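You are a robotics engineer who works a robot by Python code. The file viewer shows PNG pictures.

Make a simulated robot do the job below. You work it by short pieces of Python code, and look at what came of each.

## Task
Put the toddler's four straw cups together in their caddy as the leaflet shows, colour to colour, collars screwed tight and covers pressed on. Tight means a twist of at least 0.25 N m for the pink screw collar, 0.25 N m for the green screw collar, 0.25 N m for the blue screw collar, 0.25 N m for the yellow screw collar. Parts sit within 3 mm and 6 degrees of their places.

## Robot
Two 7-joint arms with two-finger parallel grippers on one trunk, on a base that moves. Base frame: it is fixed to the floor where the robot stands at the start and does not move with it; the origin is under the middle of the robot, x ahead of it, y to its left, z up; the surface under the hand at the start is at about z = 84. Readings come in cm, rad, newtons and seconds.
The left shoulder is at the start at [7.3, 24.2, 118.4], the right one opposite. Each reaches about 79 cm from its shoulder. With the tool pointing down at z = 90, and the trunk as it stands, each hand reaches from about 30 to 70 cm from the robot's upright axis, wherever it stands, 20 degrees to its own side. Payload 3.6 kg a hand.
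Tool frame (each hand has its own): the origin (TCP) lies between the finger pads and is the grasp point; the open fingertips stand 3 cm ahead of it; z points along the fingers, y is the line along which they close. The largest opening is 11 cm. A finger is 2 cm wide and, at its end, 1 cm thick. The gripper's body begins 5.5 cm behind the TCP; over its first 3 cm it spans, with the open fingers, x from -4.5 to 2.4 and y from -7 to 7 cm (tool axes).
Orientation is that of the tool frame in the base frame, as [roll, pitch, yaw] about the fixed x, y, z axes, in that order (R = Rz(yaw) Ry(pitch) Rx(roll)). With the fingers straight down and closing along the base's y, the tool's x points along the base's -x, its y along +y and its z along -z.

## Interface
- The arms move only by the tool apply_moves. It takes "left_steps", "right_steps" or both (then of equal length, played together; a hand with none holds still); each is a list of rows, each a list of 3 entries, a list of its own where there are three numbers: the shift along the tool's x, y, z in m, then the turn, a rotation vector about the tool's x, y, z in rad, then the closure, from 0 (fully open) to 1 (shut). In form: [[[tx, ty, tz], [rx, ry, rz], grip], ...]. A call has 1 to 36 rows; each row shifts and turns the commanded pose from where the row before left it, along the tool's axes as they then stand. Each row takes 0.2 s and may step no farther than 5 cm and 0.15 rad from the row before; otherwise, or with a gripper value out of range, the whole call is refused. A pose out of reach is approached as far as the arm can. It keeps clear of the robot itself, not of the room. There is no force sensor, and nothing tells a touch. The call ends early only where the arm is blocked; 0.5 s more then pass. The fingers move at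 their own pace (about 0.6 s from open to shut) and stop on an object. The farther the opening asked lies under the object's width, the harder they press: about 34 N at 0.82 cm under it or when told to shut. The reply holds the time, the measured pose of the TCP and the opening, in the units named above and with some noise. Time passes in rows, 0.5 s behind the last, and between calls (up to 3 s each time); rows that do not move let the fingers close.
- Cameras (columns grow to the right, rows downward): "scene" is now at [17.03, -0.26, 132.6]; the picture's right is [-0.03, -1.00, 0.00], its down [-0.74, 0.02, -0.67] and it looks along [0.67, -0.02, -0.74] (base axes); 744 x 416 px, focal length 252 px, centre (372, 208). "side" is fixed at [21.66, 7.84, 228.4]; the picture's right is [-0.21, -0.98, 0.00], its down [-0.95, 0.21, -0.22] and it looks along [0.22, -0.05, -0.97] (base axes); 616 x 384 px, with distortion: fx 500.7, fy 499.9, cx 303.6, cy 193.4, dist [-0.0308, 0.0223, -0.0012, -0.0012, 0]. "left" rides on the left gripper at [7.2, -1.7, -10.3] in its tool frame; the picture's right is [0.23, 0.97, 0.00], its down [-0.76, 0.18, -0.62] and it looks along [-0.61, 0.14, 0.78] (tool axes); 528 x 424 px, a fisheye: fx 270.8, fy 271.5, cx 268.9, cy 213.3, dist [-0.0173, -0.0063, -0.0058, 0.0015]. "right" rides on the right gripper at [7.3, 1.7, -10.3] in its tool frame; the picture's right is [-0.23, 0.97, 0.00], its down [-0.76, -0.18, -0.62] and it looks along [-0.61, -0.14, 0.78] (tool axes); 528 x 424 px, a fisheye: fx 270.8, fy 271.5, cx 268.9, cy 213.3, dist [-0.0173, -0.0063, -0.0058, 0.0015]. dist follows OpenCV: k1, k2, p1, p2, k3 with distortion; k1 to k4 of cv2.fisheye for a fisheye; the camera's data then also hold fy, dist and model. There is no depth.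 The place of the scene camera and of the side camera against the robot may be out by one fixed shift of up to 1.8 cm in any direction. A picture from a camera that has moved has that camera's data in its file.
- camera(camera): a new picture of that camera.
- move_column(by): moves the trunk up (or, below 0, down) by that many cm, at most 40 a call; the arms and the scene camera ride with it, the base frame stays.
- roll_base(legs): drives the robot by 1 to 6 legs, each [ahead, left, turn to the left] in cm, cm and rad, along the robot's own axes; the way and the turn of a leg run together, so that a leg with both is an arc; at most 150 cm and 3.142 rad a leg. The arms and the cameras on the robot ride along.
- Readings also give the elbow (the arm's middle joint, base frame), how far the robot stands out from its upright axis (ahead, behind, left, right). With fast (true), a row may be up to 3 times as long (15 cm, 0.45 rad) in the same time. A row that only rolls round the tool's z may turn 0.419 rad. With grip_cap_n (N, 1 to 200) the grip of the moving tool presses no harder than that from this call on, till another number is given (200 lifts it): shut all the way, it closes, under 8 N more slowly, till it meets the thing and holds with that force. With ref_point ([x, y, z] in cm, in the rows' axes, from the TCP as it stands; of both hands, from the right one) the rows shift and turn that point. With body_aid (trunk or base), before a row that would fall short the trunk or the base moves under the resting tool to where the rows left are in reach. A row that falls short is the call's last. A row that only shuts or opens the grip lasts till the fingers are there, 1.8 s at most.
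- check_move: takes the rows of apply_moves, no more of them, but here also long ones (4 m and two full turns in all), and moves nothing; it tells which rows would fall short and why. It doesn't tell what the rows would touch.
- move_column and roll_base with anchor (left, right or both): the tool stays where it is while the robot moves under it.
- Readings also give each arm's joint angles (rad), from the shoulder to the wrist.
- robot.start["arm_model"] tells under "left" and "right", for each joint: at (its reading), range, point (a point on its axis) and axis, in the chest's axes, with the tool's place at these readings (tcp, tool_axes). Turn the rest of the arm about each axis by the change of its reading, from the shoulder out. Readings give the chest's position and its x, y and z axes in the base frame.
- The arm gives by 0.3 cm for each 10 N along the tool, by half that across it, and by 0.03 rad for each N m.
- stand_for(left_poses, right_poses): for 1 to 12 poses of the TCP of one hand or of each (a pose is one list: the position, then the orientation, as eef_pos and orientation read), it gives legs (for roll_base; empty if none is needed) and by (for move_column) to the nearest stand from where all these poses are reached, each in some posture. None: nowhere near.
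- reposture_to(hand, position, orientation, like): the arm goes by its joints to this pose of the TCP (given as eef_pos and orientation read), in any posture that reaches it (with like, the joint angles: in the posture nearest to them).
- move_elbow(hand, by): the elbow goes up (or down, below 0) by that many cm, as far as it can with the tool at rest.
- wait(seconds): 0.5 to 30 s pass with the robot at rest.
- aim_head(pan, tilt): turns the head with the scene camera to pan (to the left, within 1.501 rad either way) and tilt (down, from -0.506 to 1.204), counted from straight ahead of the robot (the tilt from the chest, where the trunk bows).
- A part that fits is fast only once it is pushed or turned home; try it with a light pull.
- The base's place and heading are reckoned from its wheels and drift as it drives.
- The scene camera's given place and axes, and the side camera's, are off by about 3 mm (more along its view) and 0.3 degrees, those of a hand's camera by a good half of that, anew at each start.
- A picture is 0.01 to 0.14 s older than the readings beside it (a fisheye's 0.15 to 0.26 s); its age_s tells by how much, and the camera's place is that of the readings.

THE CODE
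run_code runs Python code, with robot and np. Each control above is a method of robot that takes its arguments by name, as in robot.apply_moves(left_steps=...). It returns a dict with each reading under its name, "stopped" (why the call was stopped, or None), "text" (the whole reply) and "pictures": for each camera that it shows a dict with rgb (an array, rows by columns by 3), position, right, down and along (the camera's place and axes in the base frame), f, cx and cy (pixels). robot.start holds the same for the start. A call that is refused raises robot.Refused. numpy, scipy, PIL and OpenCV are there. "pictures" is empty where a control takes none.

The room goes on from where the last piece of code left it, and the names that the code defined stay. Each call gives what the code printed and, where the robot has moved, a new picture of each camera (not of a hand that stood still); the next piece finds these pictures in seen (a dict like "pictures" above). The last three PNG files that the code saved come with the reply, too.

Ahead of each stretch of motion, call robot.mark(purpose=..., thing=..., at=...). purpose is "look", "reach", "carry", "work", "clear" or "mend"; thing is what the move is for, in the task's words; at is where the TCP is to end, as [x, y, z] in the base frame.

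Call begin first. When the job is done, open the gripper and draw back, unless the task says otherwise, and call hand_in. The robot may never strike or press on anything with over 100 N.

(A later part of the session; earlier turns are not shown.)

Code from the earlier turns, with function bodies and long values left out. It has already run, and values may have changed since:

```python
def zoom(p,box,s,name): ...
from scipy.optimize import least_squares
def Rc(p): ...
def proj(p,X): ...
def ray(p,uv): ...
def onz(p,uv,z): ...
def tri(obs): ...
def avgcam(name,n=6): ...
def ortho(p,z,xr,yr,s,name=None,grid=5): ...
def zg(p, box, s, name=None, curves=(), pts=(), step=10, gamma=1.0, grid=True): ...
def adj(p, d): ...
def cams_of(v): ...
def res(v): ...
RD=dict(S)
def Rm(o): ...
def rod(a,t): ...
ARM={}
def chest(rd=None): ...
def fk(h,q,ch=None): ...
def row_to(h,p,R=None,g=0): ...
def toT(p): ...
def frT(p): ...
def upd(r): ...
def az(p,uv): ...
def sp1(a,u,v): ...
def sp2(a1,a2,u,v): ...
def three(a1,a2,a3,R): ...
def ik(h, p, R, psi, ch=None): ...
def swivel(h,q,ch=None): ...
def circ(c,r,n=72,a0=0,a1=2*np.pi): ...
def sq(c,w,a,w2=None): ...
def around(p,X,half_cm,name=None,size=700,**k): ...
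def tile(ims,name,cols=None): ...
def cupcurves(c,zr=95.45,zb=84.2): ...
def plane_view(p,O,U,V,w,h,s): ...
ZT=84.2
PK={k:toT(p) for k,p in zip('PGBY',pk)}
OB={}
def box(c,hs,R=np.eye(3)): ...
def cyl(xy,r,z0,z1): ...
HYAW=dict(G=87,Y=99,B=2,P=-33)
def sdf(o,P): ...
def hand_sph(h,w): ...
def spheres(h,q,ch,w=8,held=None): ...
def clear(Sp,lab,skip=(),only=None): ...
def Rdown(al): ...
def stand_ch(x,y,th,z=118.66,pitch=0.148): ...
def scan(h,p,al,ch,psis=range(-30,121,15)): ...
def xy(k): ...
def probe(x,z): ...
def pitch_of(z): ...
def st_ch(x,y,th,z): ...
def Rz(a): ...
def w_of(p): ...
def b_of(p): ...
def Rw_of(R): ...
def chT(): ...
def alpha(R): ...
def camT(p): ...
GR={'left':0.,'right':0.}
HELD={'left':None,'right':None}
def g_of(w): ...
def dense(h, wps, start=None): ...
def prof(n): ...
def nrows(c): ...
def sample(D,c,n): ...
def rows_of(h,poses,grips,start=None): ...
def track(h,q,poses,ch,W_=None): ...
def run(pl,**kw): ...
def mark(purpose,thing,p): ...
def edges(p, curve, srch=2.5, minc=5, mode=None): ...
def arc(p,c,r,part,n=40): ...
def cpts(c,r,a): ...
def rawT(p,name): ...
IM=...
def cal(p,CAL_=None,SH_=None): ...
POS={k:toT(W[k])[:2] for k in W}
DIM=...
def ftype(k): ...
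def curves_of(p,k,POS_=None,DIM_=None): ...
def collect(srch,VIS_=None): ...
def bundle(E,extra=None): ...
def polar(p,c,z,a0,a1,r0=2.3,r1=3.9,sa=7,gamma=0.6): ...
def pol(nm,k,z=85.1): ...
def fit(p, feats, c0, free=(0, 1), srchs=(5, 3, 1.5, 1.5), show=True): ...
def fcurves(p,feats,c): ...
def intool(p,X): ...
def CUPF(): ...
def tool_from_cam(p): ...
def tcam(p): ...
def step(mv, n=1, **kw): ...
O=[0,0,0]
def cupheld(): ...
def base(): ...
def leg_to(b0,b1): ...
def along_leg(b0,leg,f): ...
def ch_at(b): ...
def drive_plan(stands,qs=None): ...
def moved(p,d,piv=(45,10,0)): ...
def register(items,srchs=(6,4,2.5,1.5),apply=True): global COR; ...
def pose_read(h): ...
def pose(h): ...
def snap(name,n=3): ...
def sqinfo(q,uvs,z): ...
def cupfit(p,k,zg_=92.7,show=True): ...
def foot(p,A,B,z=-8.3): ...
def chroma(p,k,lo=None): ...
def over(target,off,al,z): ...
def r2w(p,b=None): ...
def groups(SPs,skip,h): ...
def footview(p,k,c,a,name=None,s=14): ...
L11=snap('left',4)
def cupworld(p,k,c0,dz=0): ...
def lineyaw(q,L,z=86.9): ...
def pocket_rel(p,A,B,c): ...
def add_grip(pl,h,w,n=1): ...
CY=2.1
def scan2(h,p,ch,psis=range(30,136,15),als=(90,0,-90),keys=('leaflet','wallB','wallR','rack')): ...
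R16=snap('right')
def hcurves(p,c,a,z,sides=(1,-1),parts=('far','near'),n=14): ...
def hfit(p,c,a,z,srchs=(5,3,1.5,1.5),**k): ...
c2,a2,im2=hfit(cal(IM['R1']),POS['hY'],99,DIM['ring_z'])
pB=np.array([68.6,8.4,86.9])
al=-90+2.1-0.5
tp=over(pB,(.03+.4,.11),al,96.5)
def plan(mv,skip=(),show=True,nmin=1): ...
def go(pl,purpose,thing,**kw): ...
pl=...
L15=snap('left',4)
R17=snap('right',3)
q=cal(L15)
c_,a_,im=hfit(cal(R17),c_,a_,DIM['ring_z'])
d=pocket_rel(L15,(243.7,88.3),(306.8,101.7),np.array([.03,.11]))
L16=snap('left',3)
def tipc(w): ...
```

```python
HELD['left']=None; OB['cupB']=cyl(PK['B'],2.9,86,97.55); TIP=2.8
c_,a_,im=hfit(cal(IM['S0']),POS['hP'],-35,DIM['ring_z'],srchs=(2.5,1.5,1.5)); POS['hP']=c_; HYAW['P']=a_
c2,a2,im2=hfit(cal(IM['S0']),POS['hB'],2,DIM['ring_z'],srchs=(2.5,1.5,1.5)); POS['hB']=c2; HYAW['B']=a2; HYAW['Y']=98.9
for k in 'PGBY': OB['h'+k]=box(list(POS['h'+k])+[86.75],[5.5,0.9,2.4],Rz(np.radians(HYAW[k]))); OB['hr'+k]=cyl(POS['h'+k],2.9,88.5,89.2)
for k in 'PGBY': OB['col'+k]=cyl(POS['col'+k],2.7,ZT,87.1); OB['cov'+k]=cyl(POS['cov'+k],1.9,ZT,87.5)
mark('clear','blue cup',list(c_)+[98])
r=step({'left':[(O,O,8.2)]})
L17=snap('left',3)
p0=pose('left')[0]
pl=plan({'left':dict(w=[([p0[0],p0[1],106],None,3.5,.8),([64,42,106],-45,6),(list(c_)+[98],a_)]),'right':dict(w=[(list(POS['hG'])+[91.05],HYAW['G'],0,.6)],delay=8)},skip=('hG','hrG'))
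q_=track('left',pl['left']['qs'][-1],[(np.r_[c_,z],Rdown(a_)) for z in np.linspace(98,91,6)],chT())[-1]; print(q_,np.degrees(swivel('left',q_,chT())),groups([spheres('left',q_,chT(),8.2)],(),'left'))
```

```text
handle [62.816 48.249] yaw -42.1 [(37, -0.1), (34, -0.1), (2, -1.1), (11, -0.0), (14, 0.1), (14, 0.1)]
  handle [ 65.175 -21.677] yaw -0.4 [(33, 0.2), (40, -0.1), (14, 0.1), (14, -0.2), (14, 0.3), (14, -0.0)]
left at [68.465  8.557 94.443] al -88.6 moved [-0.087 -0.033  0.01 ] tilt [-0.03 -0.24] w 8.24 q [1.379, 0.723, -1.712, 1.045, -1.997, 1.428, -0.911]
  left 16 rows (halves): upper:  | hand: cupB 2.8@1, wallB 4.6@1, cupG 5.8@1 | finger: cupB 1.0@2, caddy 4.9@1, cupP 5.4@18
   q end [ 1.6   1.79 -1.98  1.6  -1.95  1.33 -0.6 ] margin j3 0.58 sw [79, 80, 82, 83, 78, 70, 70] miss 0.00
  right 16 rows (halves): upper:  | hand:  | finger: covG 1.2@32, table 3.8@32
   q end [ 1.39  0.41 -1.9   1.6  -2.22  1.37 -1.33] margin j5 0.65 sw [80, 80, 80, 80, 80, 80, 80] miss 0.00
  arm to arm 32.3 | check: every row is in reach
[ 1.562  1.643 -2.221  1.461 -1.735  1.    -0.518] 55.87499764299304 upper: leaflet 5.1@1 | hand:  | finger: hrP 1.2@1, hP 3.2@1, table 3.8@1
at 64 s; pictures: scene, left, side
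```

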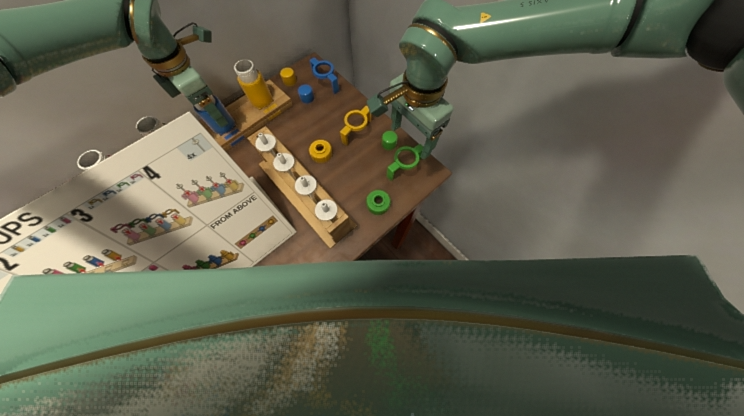

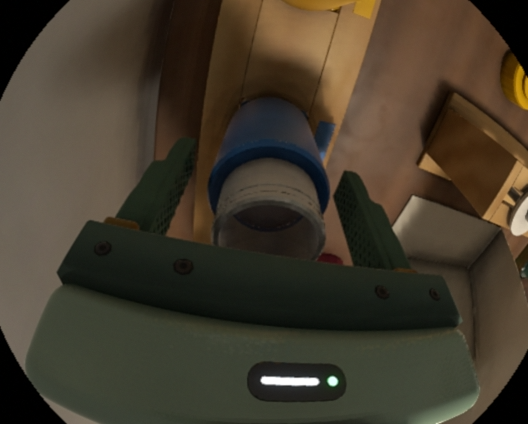

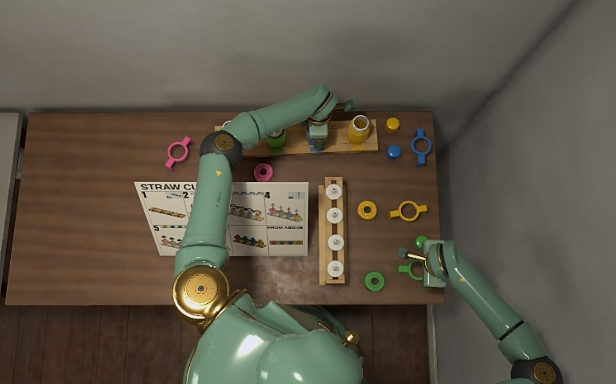

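```python
r=go(pl,'reach','pink handle ring and green handle ring')
L18=snap('left',3); R18=snap('right',3)
c_,a_,im=hfit(cal(L18),POS['hP'],HYAW['P'],DIM['ring_z']); POS['hP']=c_; HYAW['P']=a_
zt=DIM['ring_z']-pose('right')[0][2]
c2,a2,im2=hfit(tcam(R18),(0,0),0,zt); tile([im,im2],'a.png')
```

```text
left at [62.691 48.235 98.   ] al -42.2 err [-0.125 -0.013 -0.   ] [ 0.16  0.18 -0.07] w 8.24 q [1.569, 1.78, -1.965, 1.593, -1.937, 1.319, -0.593] sw 70
right at [ 29.33  -18.936  91.09 ] al 87.0 err [-0.039  0.089  0.04 ] [ 0.06 -0.44  0.1 ] w 8.25 q [1.375, 0.412, -1.888, 1.593, -2.227, 1.37, -1.333] sw 82
  handle [63.132 48.346] yaw -45.5 [(8, -0.0), (12, 0.0), (6, -0.3), (1, 0.0), (8, -0.1), (7, -0.0)]
  handle [ 0.041 -0.006] yaw -0.2 [(32, 0.0), (40, -0.1), (14, -0.0), (11, 0.5), (10, -1.0), (12, 0.7)]
at 68 s; pictures: scene, right, left, side, a.png
```

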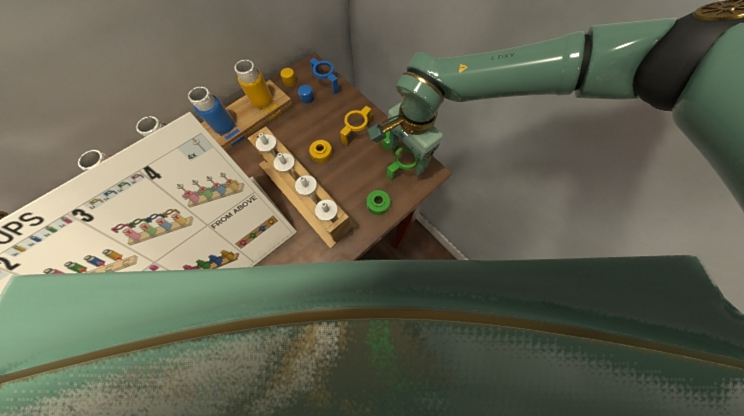

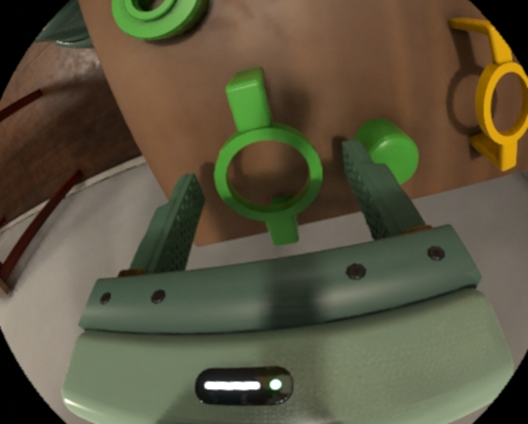

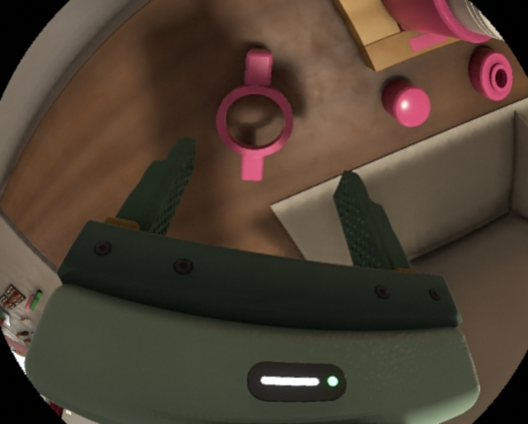

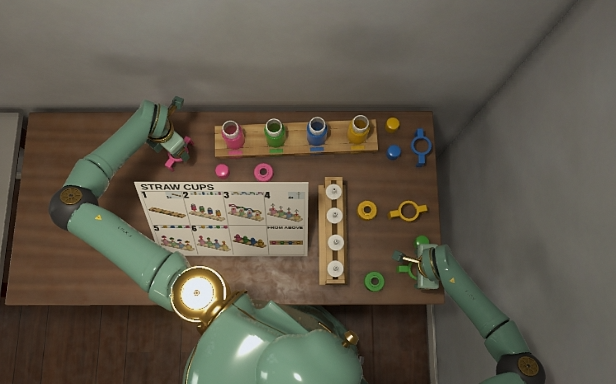

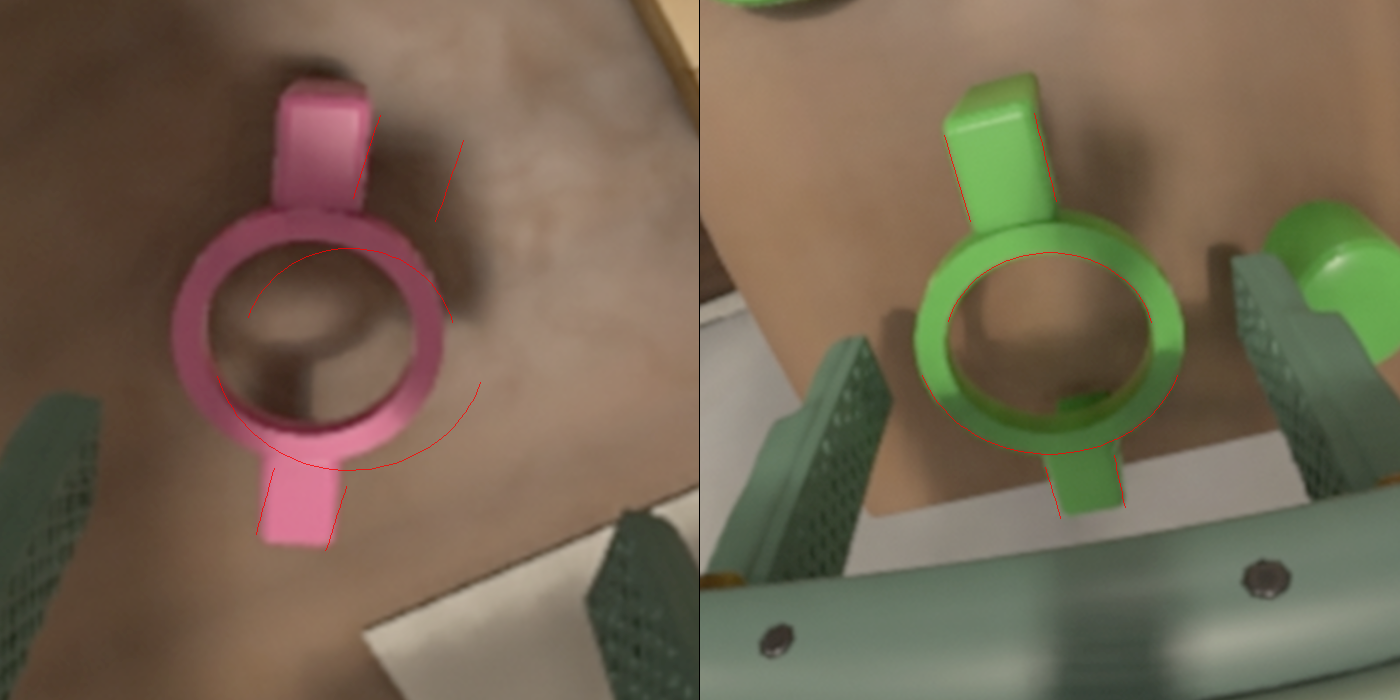

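```python
q=cal(L18); X=onz(q,np.array([(255.5,120),(259,58),(252,178)]),DIM['ring_z']); a0=np.degrees(np.arctan2(*(X[1]-X[2])[1::-1]))
c_,a_,im=hfit(q,X[0],a0,DIM['ring_z']); POS['hP']=c_; HYAW['P']=a_; im.resize((500,500)).save('a.png')
OB['hP']=box(list(c_)+[86.75],[5.5,0.9,2.4],Rz(np.radians(a_))); OB['hrP']=cyl(c_,2.9,88.5,89.2)
pl=plan({'left':dict(w=[(list(c_)+[94.5],a_,1.5,.7),(list(c_)+[91.05],a_,0,.5)])},skip=('hP','hrP'))
```

```text
handle [63.753 49.009] yaw -33.6 [(35, -0.2), (40, -0.1), (14, 0.4), (14, 0.8), (14, -0.3), (14, -0.1)]
  left 5 rows (halves): upper: leaflet 5.7@10 | hand:  | finger: table 3.8@10
   q end [ 1.53  1.61 -2.2   1.4  -1.68  0.99 -0.42] margin j3 0.36 sw [68, 65, 60, 56, 54, 54] miss 0.00
  arm to arm 39.1 | check: every row is in reach
at 68 s; pictures: scene, side, a.png
```

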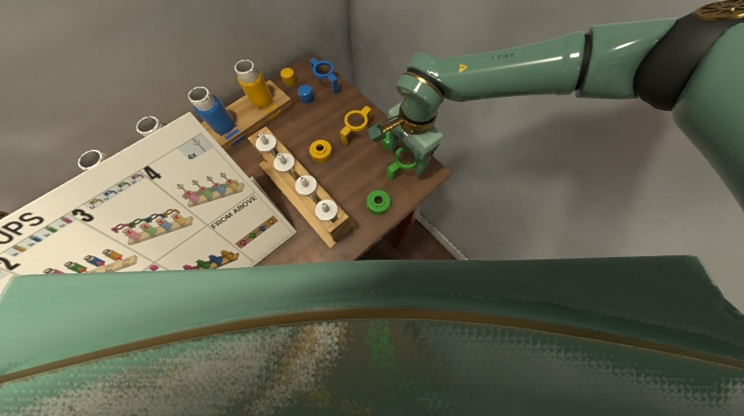

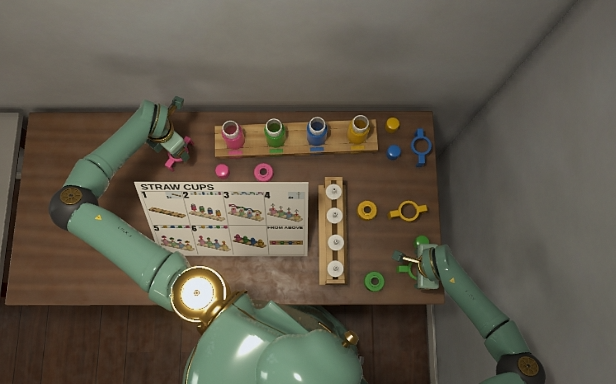

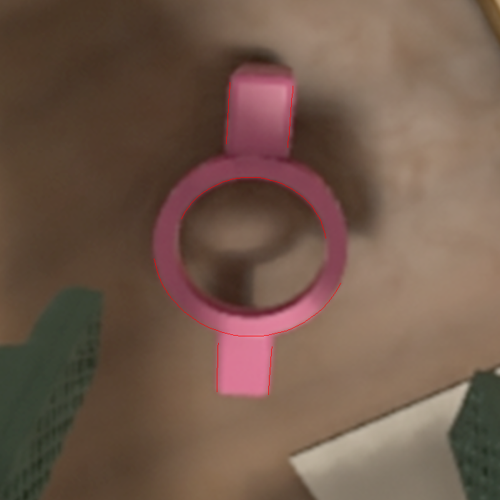

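```python
n=len(pl['left']['rows']); pl['right']=dict(rows=[[O,O,g_of(6.6)]]+[[O,O,1.0]]*(n-1),g=1.0,poses=[pose('right')],ok=True)
r=go(pl,'reach','pink handle ring and green handle ring')
L19=snap('left',3); R19=snap('right',3)
c1,a1,im=hfit(tcam(L19),(0,0),0,DIM['ring_z']-pose('left')[0][2])
c2,a2,im2=hfit(tcam(R19),(0,0),0,DIM['ring_z']-pose('right')[0][2]); tile([im,im2],'a.png')
```

```text
left at [63.841 49.078 91.046] al -33.5 err [ 0.088  0.069 -0.004] [-0.23  0.22  0.1 ] w 8.24 q [1.492, 1.611, -2.171, 1.391, -1.658, 0.99, -0.435] sw 54
right at [ 29.367 -18.914  91.109] al 87.0 err [0.036 0.022 0.019] [-0.    0.04  0.  ] w 5.7 q [1.377, 0.41, -1.89, 1.592, -2.225, 1.37, -1.333] sw 82
  handle [-0.024  0.037] yaw 0.0 [(35, -0.5), (39, -0.3), (12, 1.0), (14, 0.1), (14, -0.1), (12, -0.9)]
  handle [ 0.047 -0.07 ] yaw -0.2 [(31, 0.2), (40, -0.0), (14, 0.0), (10, 0.3), (9, -0.9), (11, 0.6)]
at 69 s; pictures: scene, right, left, side, a.png
```

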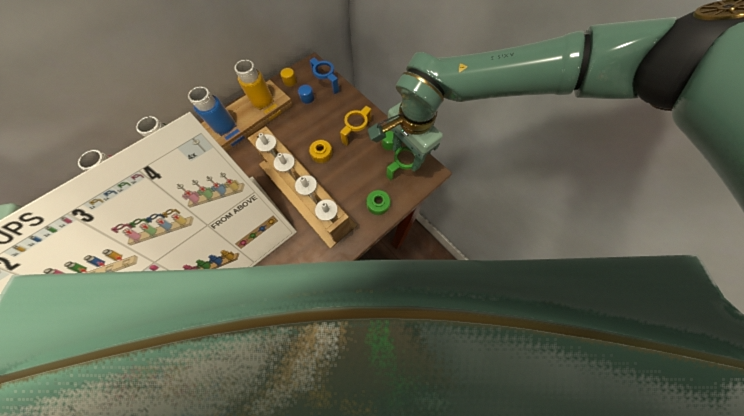

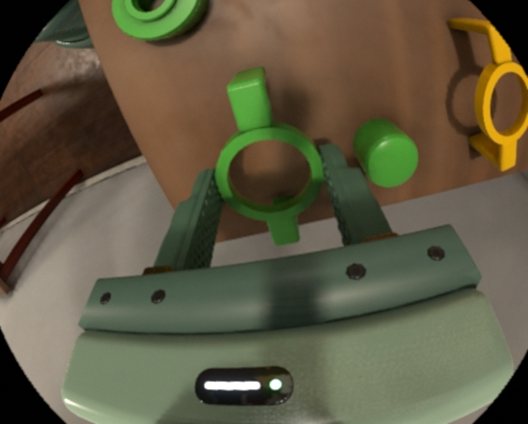

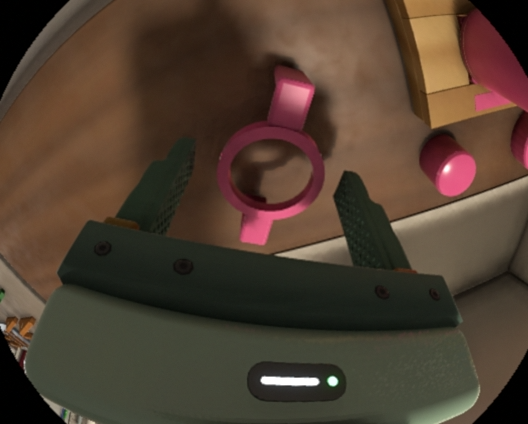

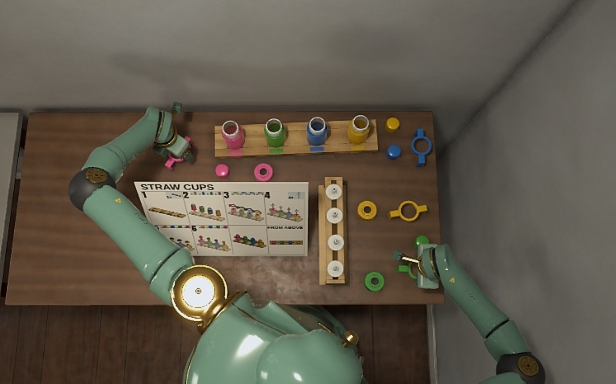

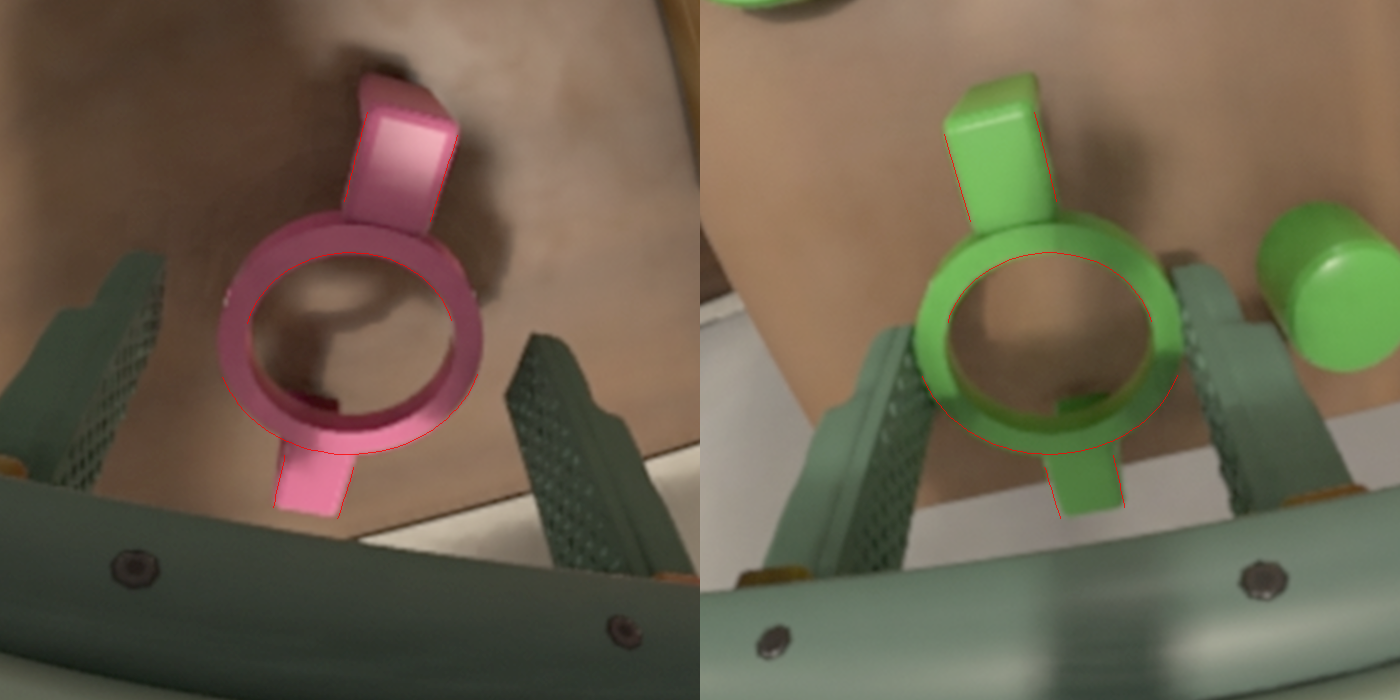

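```python
def hheld(): return np.array([[2.3*np.cos(a),2.3*np.sin(a),2.2,.6] for a in np.arange(12)*np.pi/6]+[[s*5.0,y,z,.6] for s in(1,-1) for y in(-.3,.3) for z in(2.3,3.3,4.3,5.3,6.1)]+[[s*3.7,0,2.3,.7] for s in(1,-1)])
r=step({'left':[(O,O,6.6),(O,O,0)]})
for k in('hP','hrP','hG','hrG'): del OB[k]
HELD['left']=hheld(); HELD['right']=hheld()
def setcup(k): OB['cup'+k]=cyl(PK[k],2.9,86,94.65); OB['neck'+k]=cyl(PK[k],2.15,94,97.55)
for k in 'PGBY': setcup(k)
HZ={'left':DIM['ring_z']-pose('left')[0][2],'right':DIM['ring_z']-pose('right')[0][2]}; print(HZ)
L20=snap('left',3); c1,a1,im=hfit(tcam(L20),(0,0),0,HZ['left'])
CY=2.1; al=-90+CY-a1; tp=over(PK['P'],c1,al,100.9); p0=pose('left')[0]; p1=pose('right')[0]
pl=plan({'left':dict(w=[([p0[0],p0[1],105],None,7),([tp[0],tp[1],107],al,3),(tp,al,0,.5)]),'right':dict(w=[([p1[0],p1[1],101],None,5),(r2w([35,-13,114]),45)])})
```

```text
left at [63.791 48.963 91.108] al -33.5 moved [-0.051 -0.115  0.061] tilt [-0.21  0.11] w 5.67 q [1.492, 1.613, -2.168, 1.393, -1.662, 0.991, -0.433]
{'left': np.float64(-1.9362081451183855), 'right': np.float64(-1.9375380520792191)}
  handle [0.056 0.137] yaw 0.5 [(29, -0.6), (40, -0.2), (13, 0.9), (14, 0.2), (11, 0.3), (1, -1.3)]
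  left 15 rows (halves): upper: leaflet 6.0@1 | hand: wallB 5.4@25 | finger: neckP 0.9@30, cupP 3.3@30, table 4.4@1 | held: neckP 0.6@30, table 0.7@1, cupP 1.5@30
   q end [ 1.47  1.42 -1.72  1.54 -2.02  1.49 -1.15] margin j3 0.43 sw [57, 75, 82, 83, 79, 77] miss 0.00
  right 15 rows (halves): upper: wallR 4.4@30 | hand:  | finger: covG 2.5@1, table 4.2@1 | held: table 0.5@1, covG 3.5@1, colG 4.1@1
   q end [ 1.76  0.66 -1.62  2.18 -2.07  1.87 -0.57] margin j4 0.33 sw [81, 80, 82, 83, 85, 86] miss 0.00
  arm to arm 37.2 | check: every row is in reach
at 71 s; pictures: scene, left, side
```

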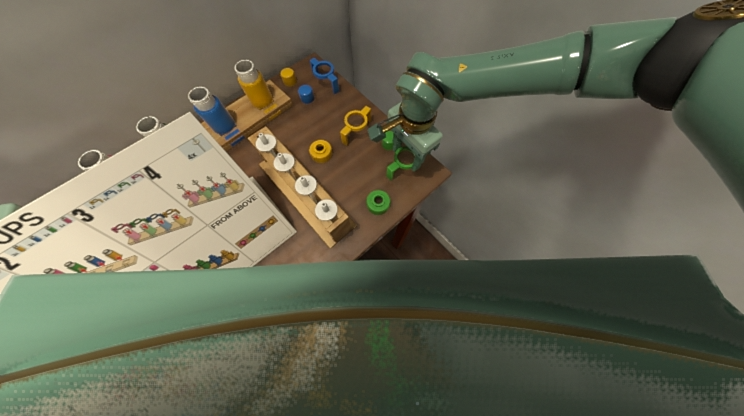

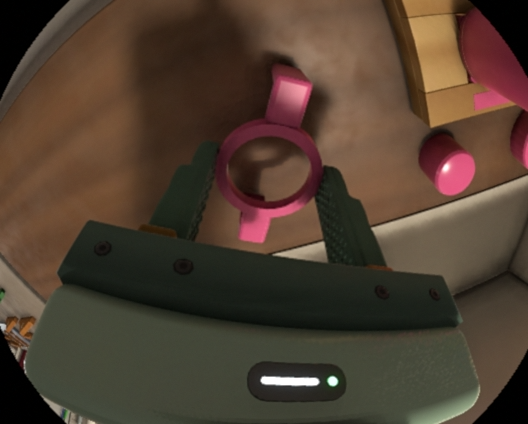

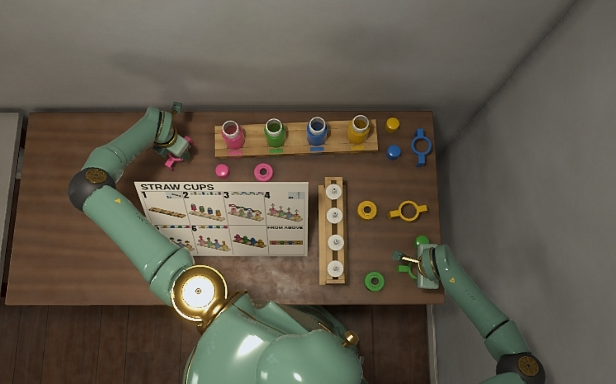

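```python
r=go(pl,'carry','pink handle ring')
L21=snap('left',4); qq=tcam(L21); zr=97.55-pose('left')[0][2]; cc=(PK['P']-pose('left')[0])@Rz(np.radians(alpha(pose('left')[1])))
zg(qq,(190,50,350,250),5.5,'a.png',curves=[circ([cc[0],cc[1],zr],1.83),circ([cc[0],cc[1],zr],2.17),circ([cc[0],cc[1],zr-2.85],2.08),circ([cc[0],cc[1],zr-3.1],2.87)],gamma=.7)
```

```text
left at [ 67.772  32.515 100.821] al -88.2 err [ 0.013  0.018 -0.079] [-0.07 -0.27  0.17] w 5.67 q [1.358, 1.426, -1.6, 1.538, -2.042, 1.503, -1.154] sw 79
right at [ 21.502 -15.664 113.93 ] al 44.8 err [ 0.095 -0.069 -0.07 ] [ 0.   -0.   -0.19] w 5.7 q [1.765, 0.658, -1.628, 2.178, -2.059, 1.854, -0.56] sw 86
at 74 s; pictures: scene, right, left, side, a.png
```

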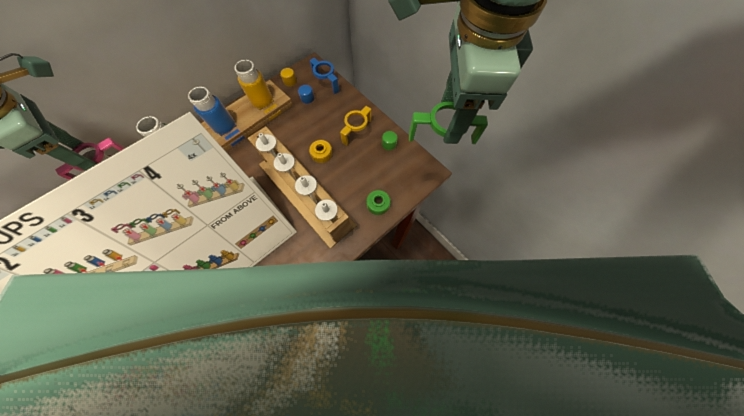

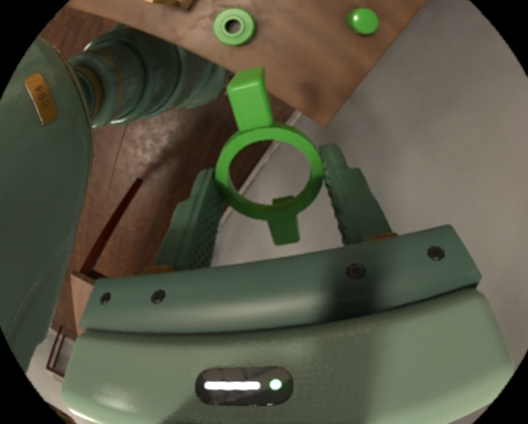

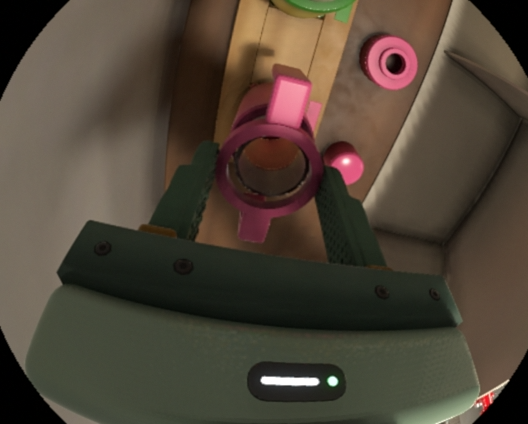

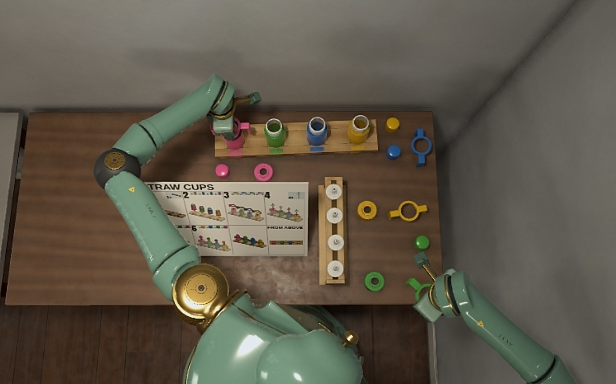

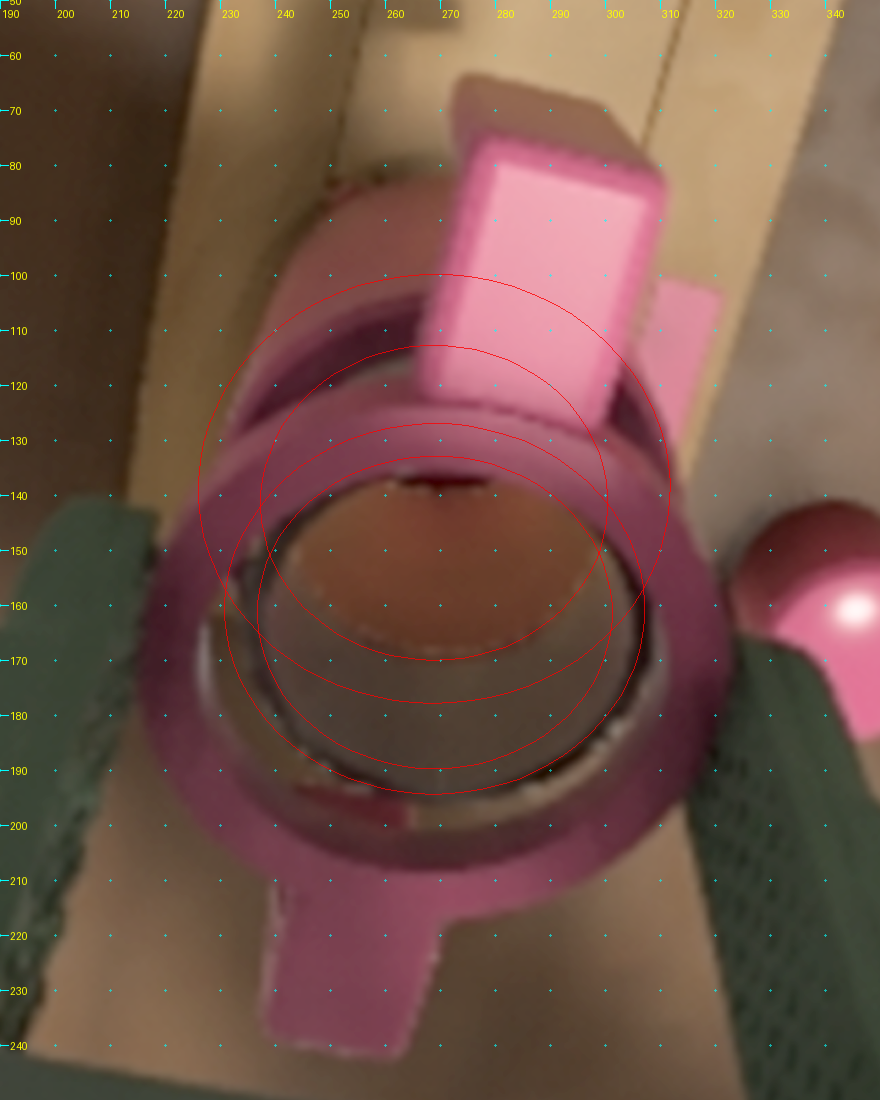

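```python
def rimfit(p,k,size=600,c0=None):
    h=p['name']; t,R=p['tool']; qq=tcam(p); zr=97.55-t[2]; cc=(PK[k]-t)@Rz(np.radians(alpha(R))) if c0 is None else c0
    F=[(2.17,zr,(100,260)),(1.80,zr-2.9,(130,230))]
    c=fit(qq,F,cc[:2],srchs=(4,2.5,1.5,1.5)); return c,around(qq,c+[0,0,zr],4,size=size,curves=fcurves(qq,F,c),gamma=.6,grid=False)
def hyaw_caddy(p,L):
    z=86.9-p['tool'][0][2]; X=[onz(tcam(p),np.array(l,float),z) for l in L]; return [round(float(np.degrees(np.arctan((x[1]-x[0])[1]/(x[1]-x[0])[0]))),1) for x in X]
c,im=rimfit(L21,'P'); c1,a1,im2=hfit(qq,c1,a1,HZ['left']); tile([im,im2.resize((600,600))],'a.png')
print('offset',c[:2]-c1, 'caddy dir in tool',hyaw_caddy(L21,[((244,0),(213,136)),((357,0),(314,138))]))
```

```text
fit [-0.    -0.031  0.   ] [(40, -0.2, 0.4), (10, 1.1, 1.1)]
  handle [0.066 0.161] yaw -0.4 [(23, -0.5), (35, -0.2), (14, -0.4), (9, -0.9), (6, -0.2), (14, -0.0)]
offset [-0.067 -0.192] caddy dir in tool [-1.6, 0.3]
at 74 s; pictures: a.png
```

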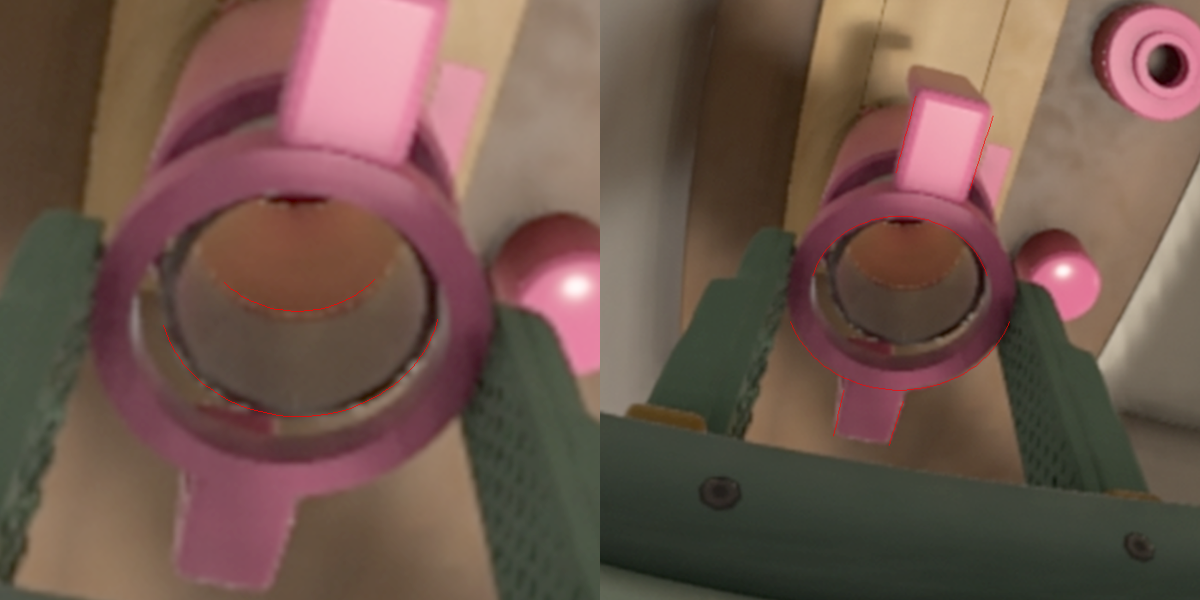

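```python
def down(h,d,dz,total,first=.3):
    # trim sideways in the first row, then straight down
    n=max(2,int(np.ceil((total-first)/dz))); return step({h:[([d[0],-d[1],first],O,None)]+[([0,0,(total-first)/n],O,None)]*n})
mark('carry','pink handle ring',[PK['P'][0],PK['P'][1],97.2])
r=down('left',(-.07,-.17),.45,1.6,.25)
L22=snap('left',3); zg(tcam(L22),(190,50,350,250),4,'a.png',gamma=.7)
```

```text
left at [67.653 32.613 99.171] al -88.1 moved [-0.119  0.099 -1.651] tilt [-0.09 -0.22] w 5.67 q [1.323, 1.412, -1.609, 1.522, -2.023, 1.447, -1.134]
at 75 s; pictures: scene, left, side, a.png
```

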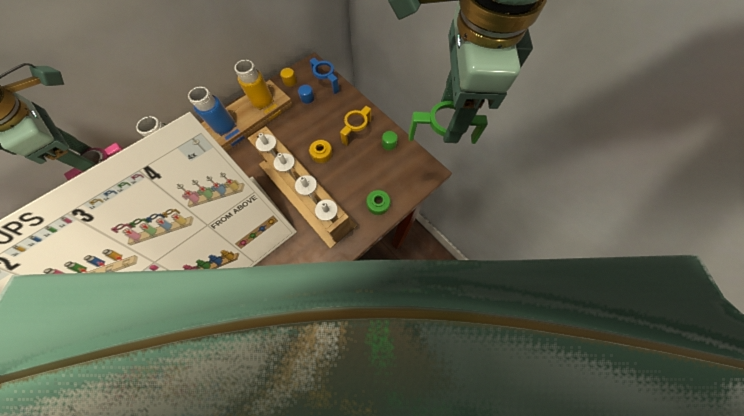

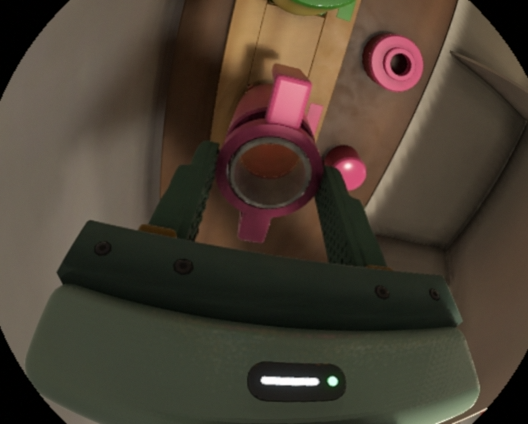

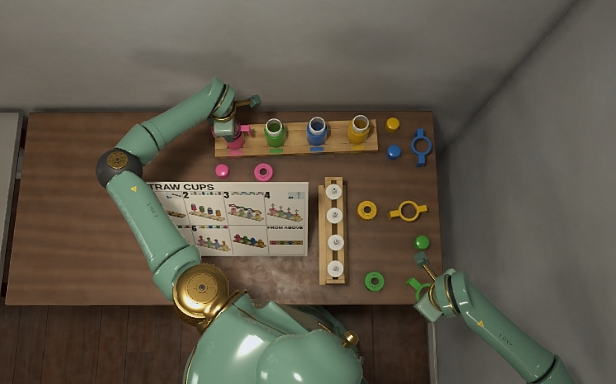

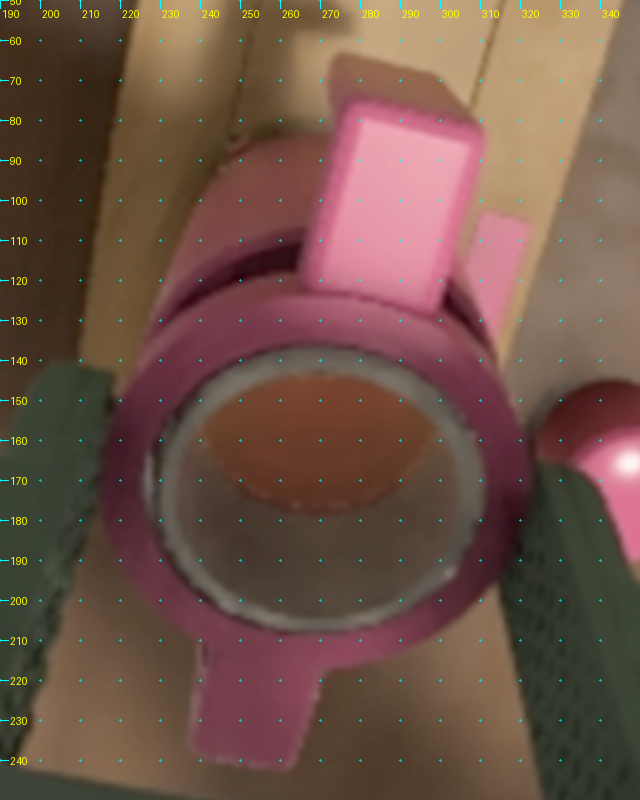

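```python
r=down('left',(0,-.05),.6,2.05,.4)
L23=snap('left',3); zg(tcam(L23),(190,50,350,260),4,'a.png',gamma=.7)
```

```text
left at [67.486 32.62  97.702] al -88.2 moved [-0.168  0.006 -1.469] tilt [-0.03 -0.05] w 5.67 q [1.286, 1.393, -1.616, 1.494, -2.002, 1.4, -1.124]
at 76 s; pictures: scene, left, side, a.png
```

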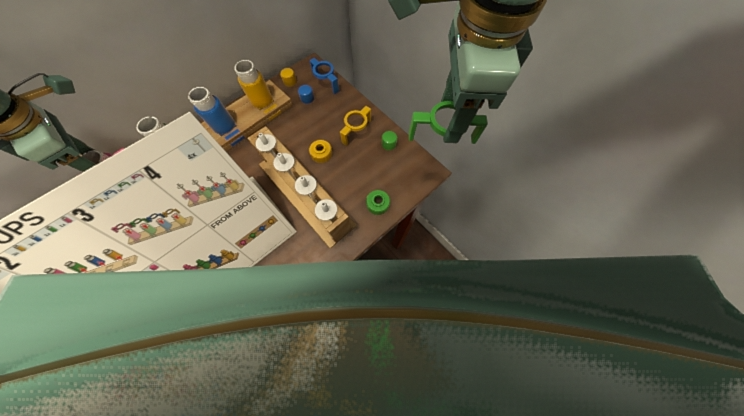

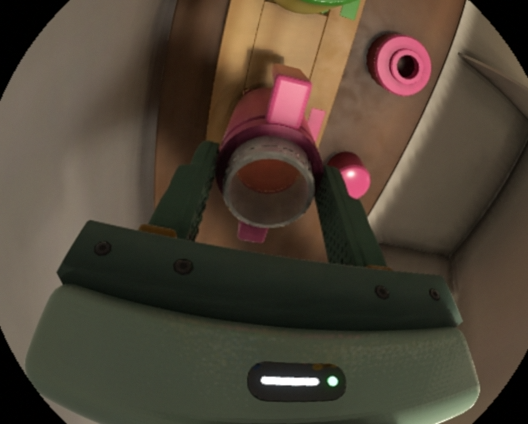

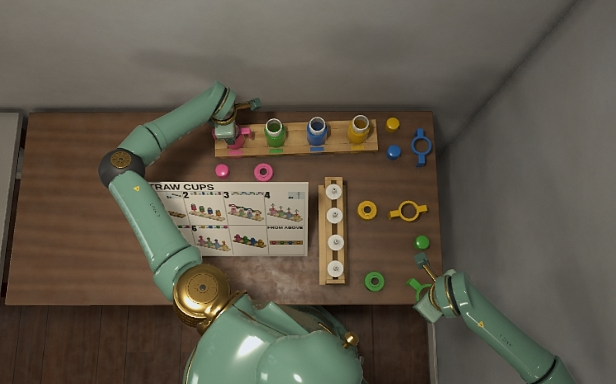

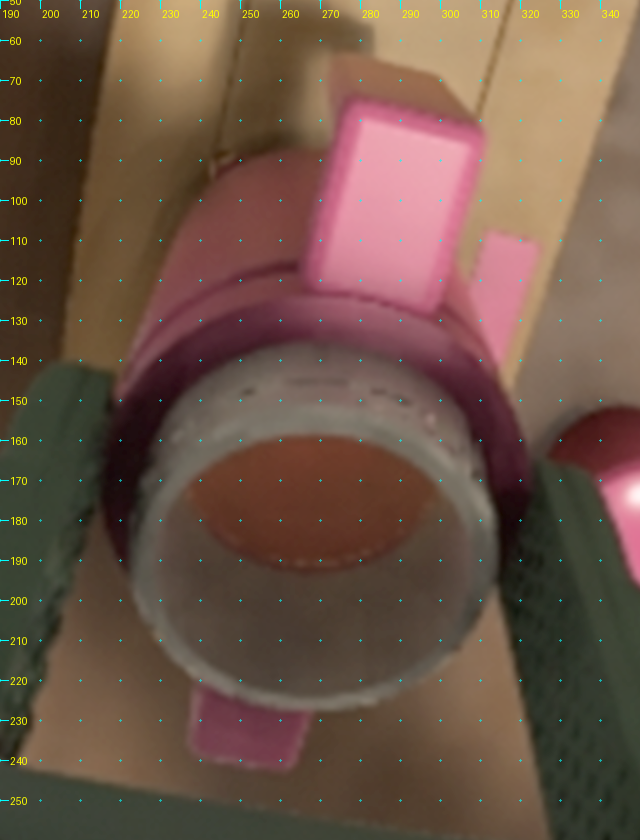

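```python
mark('clear','pink handle ring',[PK['P'][0],PK['P'][1],97.7])
r=step({'left':[([0,0,-.45],O,None),(O,O,7.6)]})
L24=snap('left',3); tile([zg(tcam(L23),(190,50,350,260),4,gamma=.7),zg(tcam(L24),(190,50,350,260),4,gamma=.7)],'a.png')
```

```text
left at [67.588 32.645 97.726] al -88.2 moved [0.102 0.025 0.024] tilt [-0.01  0.16] w 7.57 q [1.288, 1.393, -1.614, 1.496, -2.004, 1.405, -1.126]
at 77 s; pictures: scene, left, side, a.png
```

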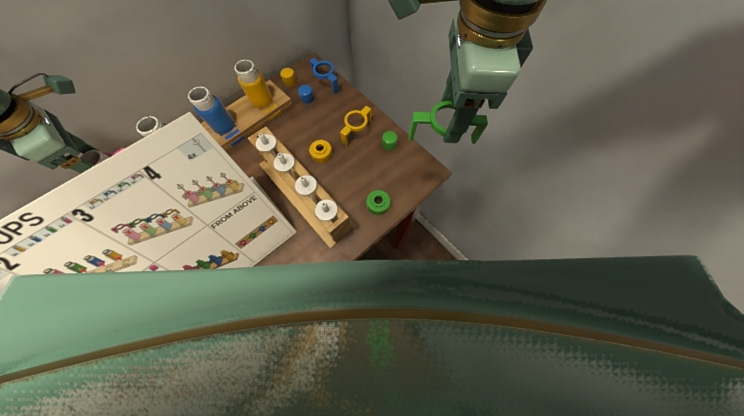

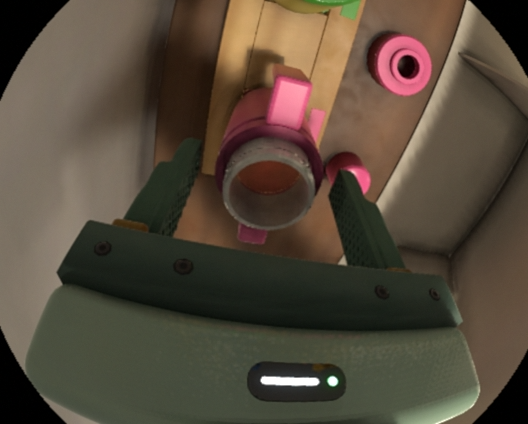

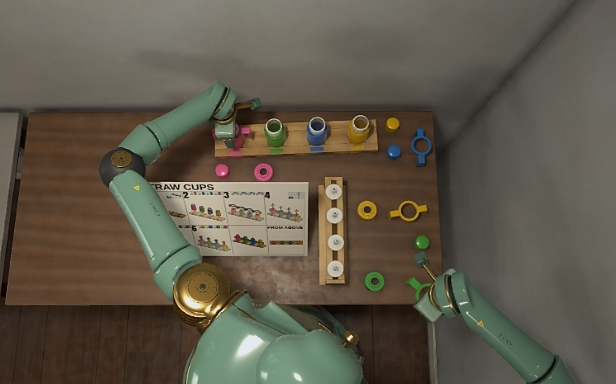

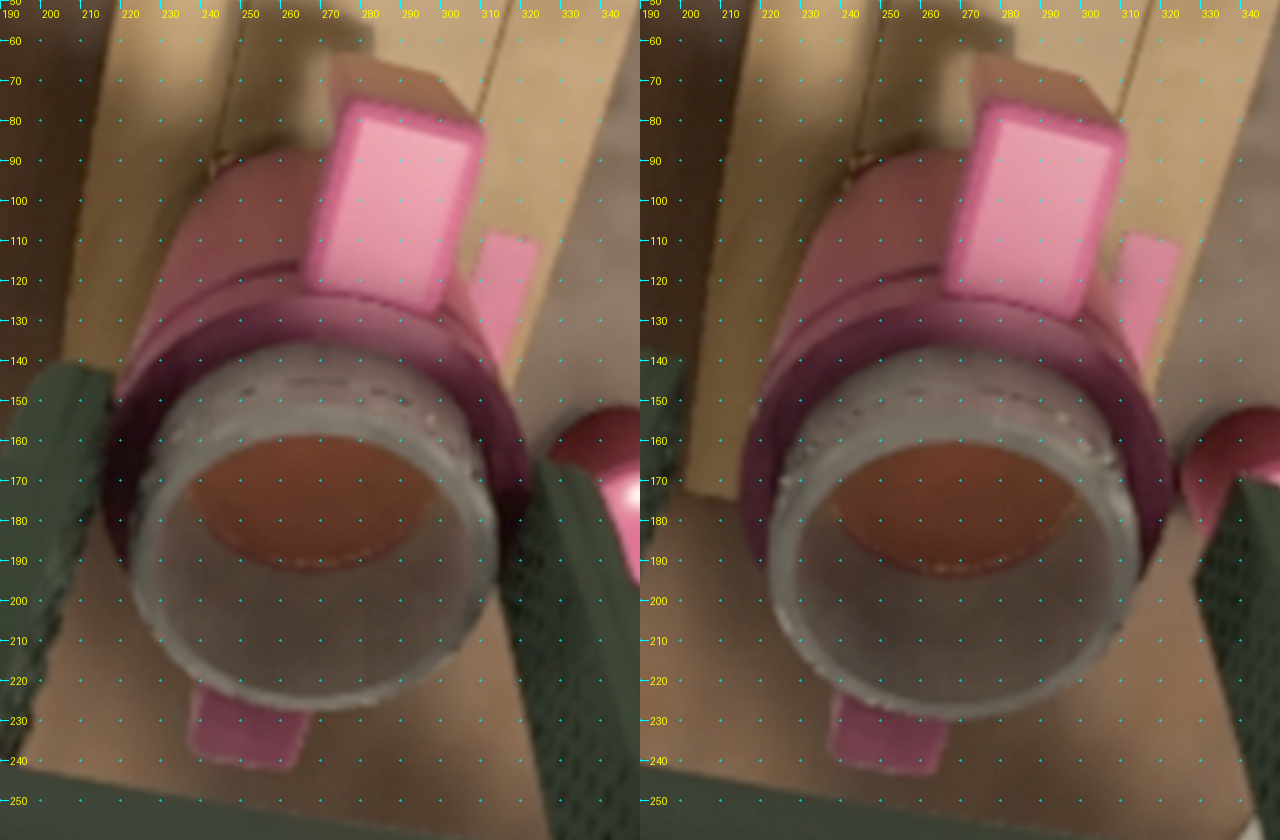

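```python
Cs=snap('scene',6); t,R=pose('right'); q=cal(Cs)
zg(q,(405,92,495,150),14,'a.png',gamma=.7,step=5,curves=[circ(t+[0,0,HZ['right']],2.87),circ(t+[0,0,HZ['right']-1],2.87)])
c,im=rimfit(L24,'P'); qq=tcam(L24); zr=97.55-L24['tool'][0][2]
c3=fit(qq,[(2.17,zr,(100,260)),(1.83,zr,(-60,60)),(1.80,zr-2.9,(130,230))],c,free=(0,1,2)); print('rim z',97.55+c3[2])
c1,a1,im2=hfit(qq,(0.03,0.12),0,95.76-L24['tool'][0][2],parts=('near',),sides=(1,))
print(hyaw_caddy(L24,[((239,0),(206,140)),((362,0),(318,143))]))
```

```text
fit [0.051 0.4   0.   ] [(28, -0.2, 0.4), (9, 0.3, 0.4)]
  fit [0.078 0.178 0.128] [(40, -0.0, 0.2), (40, -0.0, 0.1), (14, 0.6, 0.6)]
rim z 97.67822279096941
  handle [-0.032  0.128] yaw -0.1 [(31, -0.1), (14, -0.5), (14, -0.6)]
[-2.5, 0.8]
at 77 s; pictures: a.png
```

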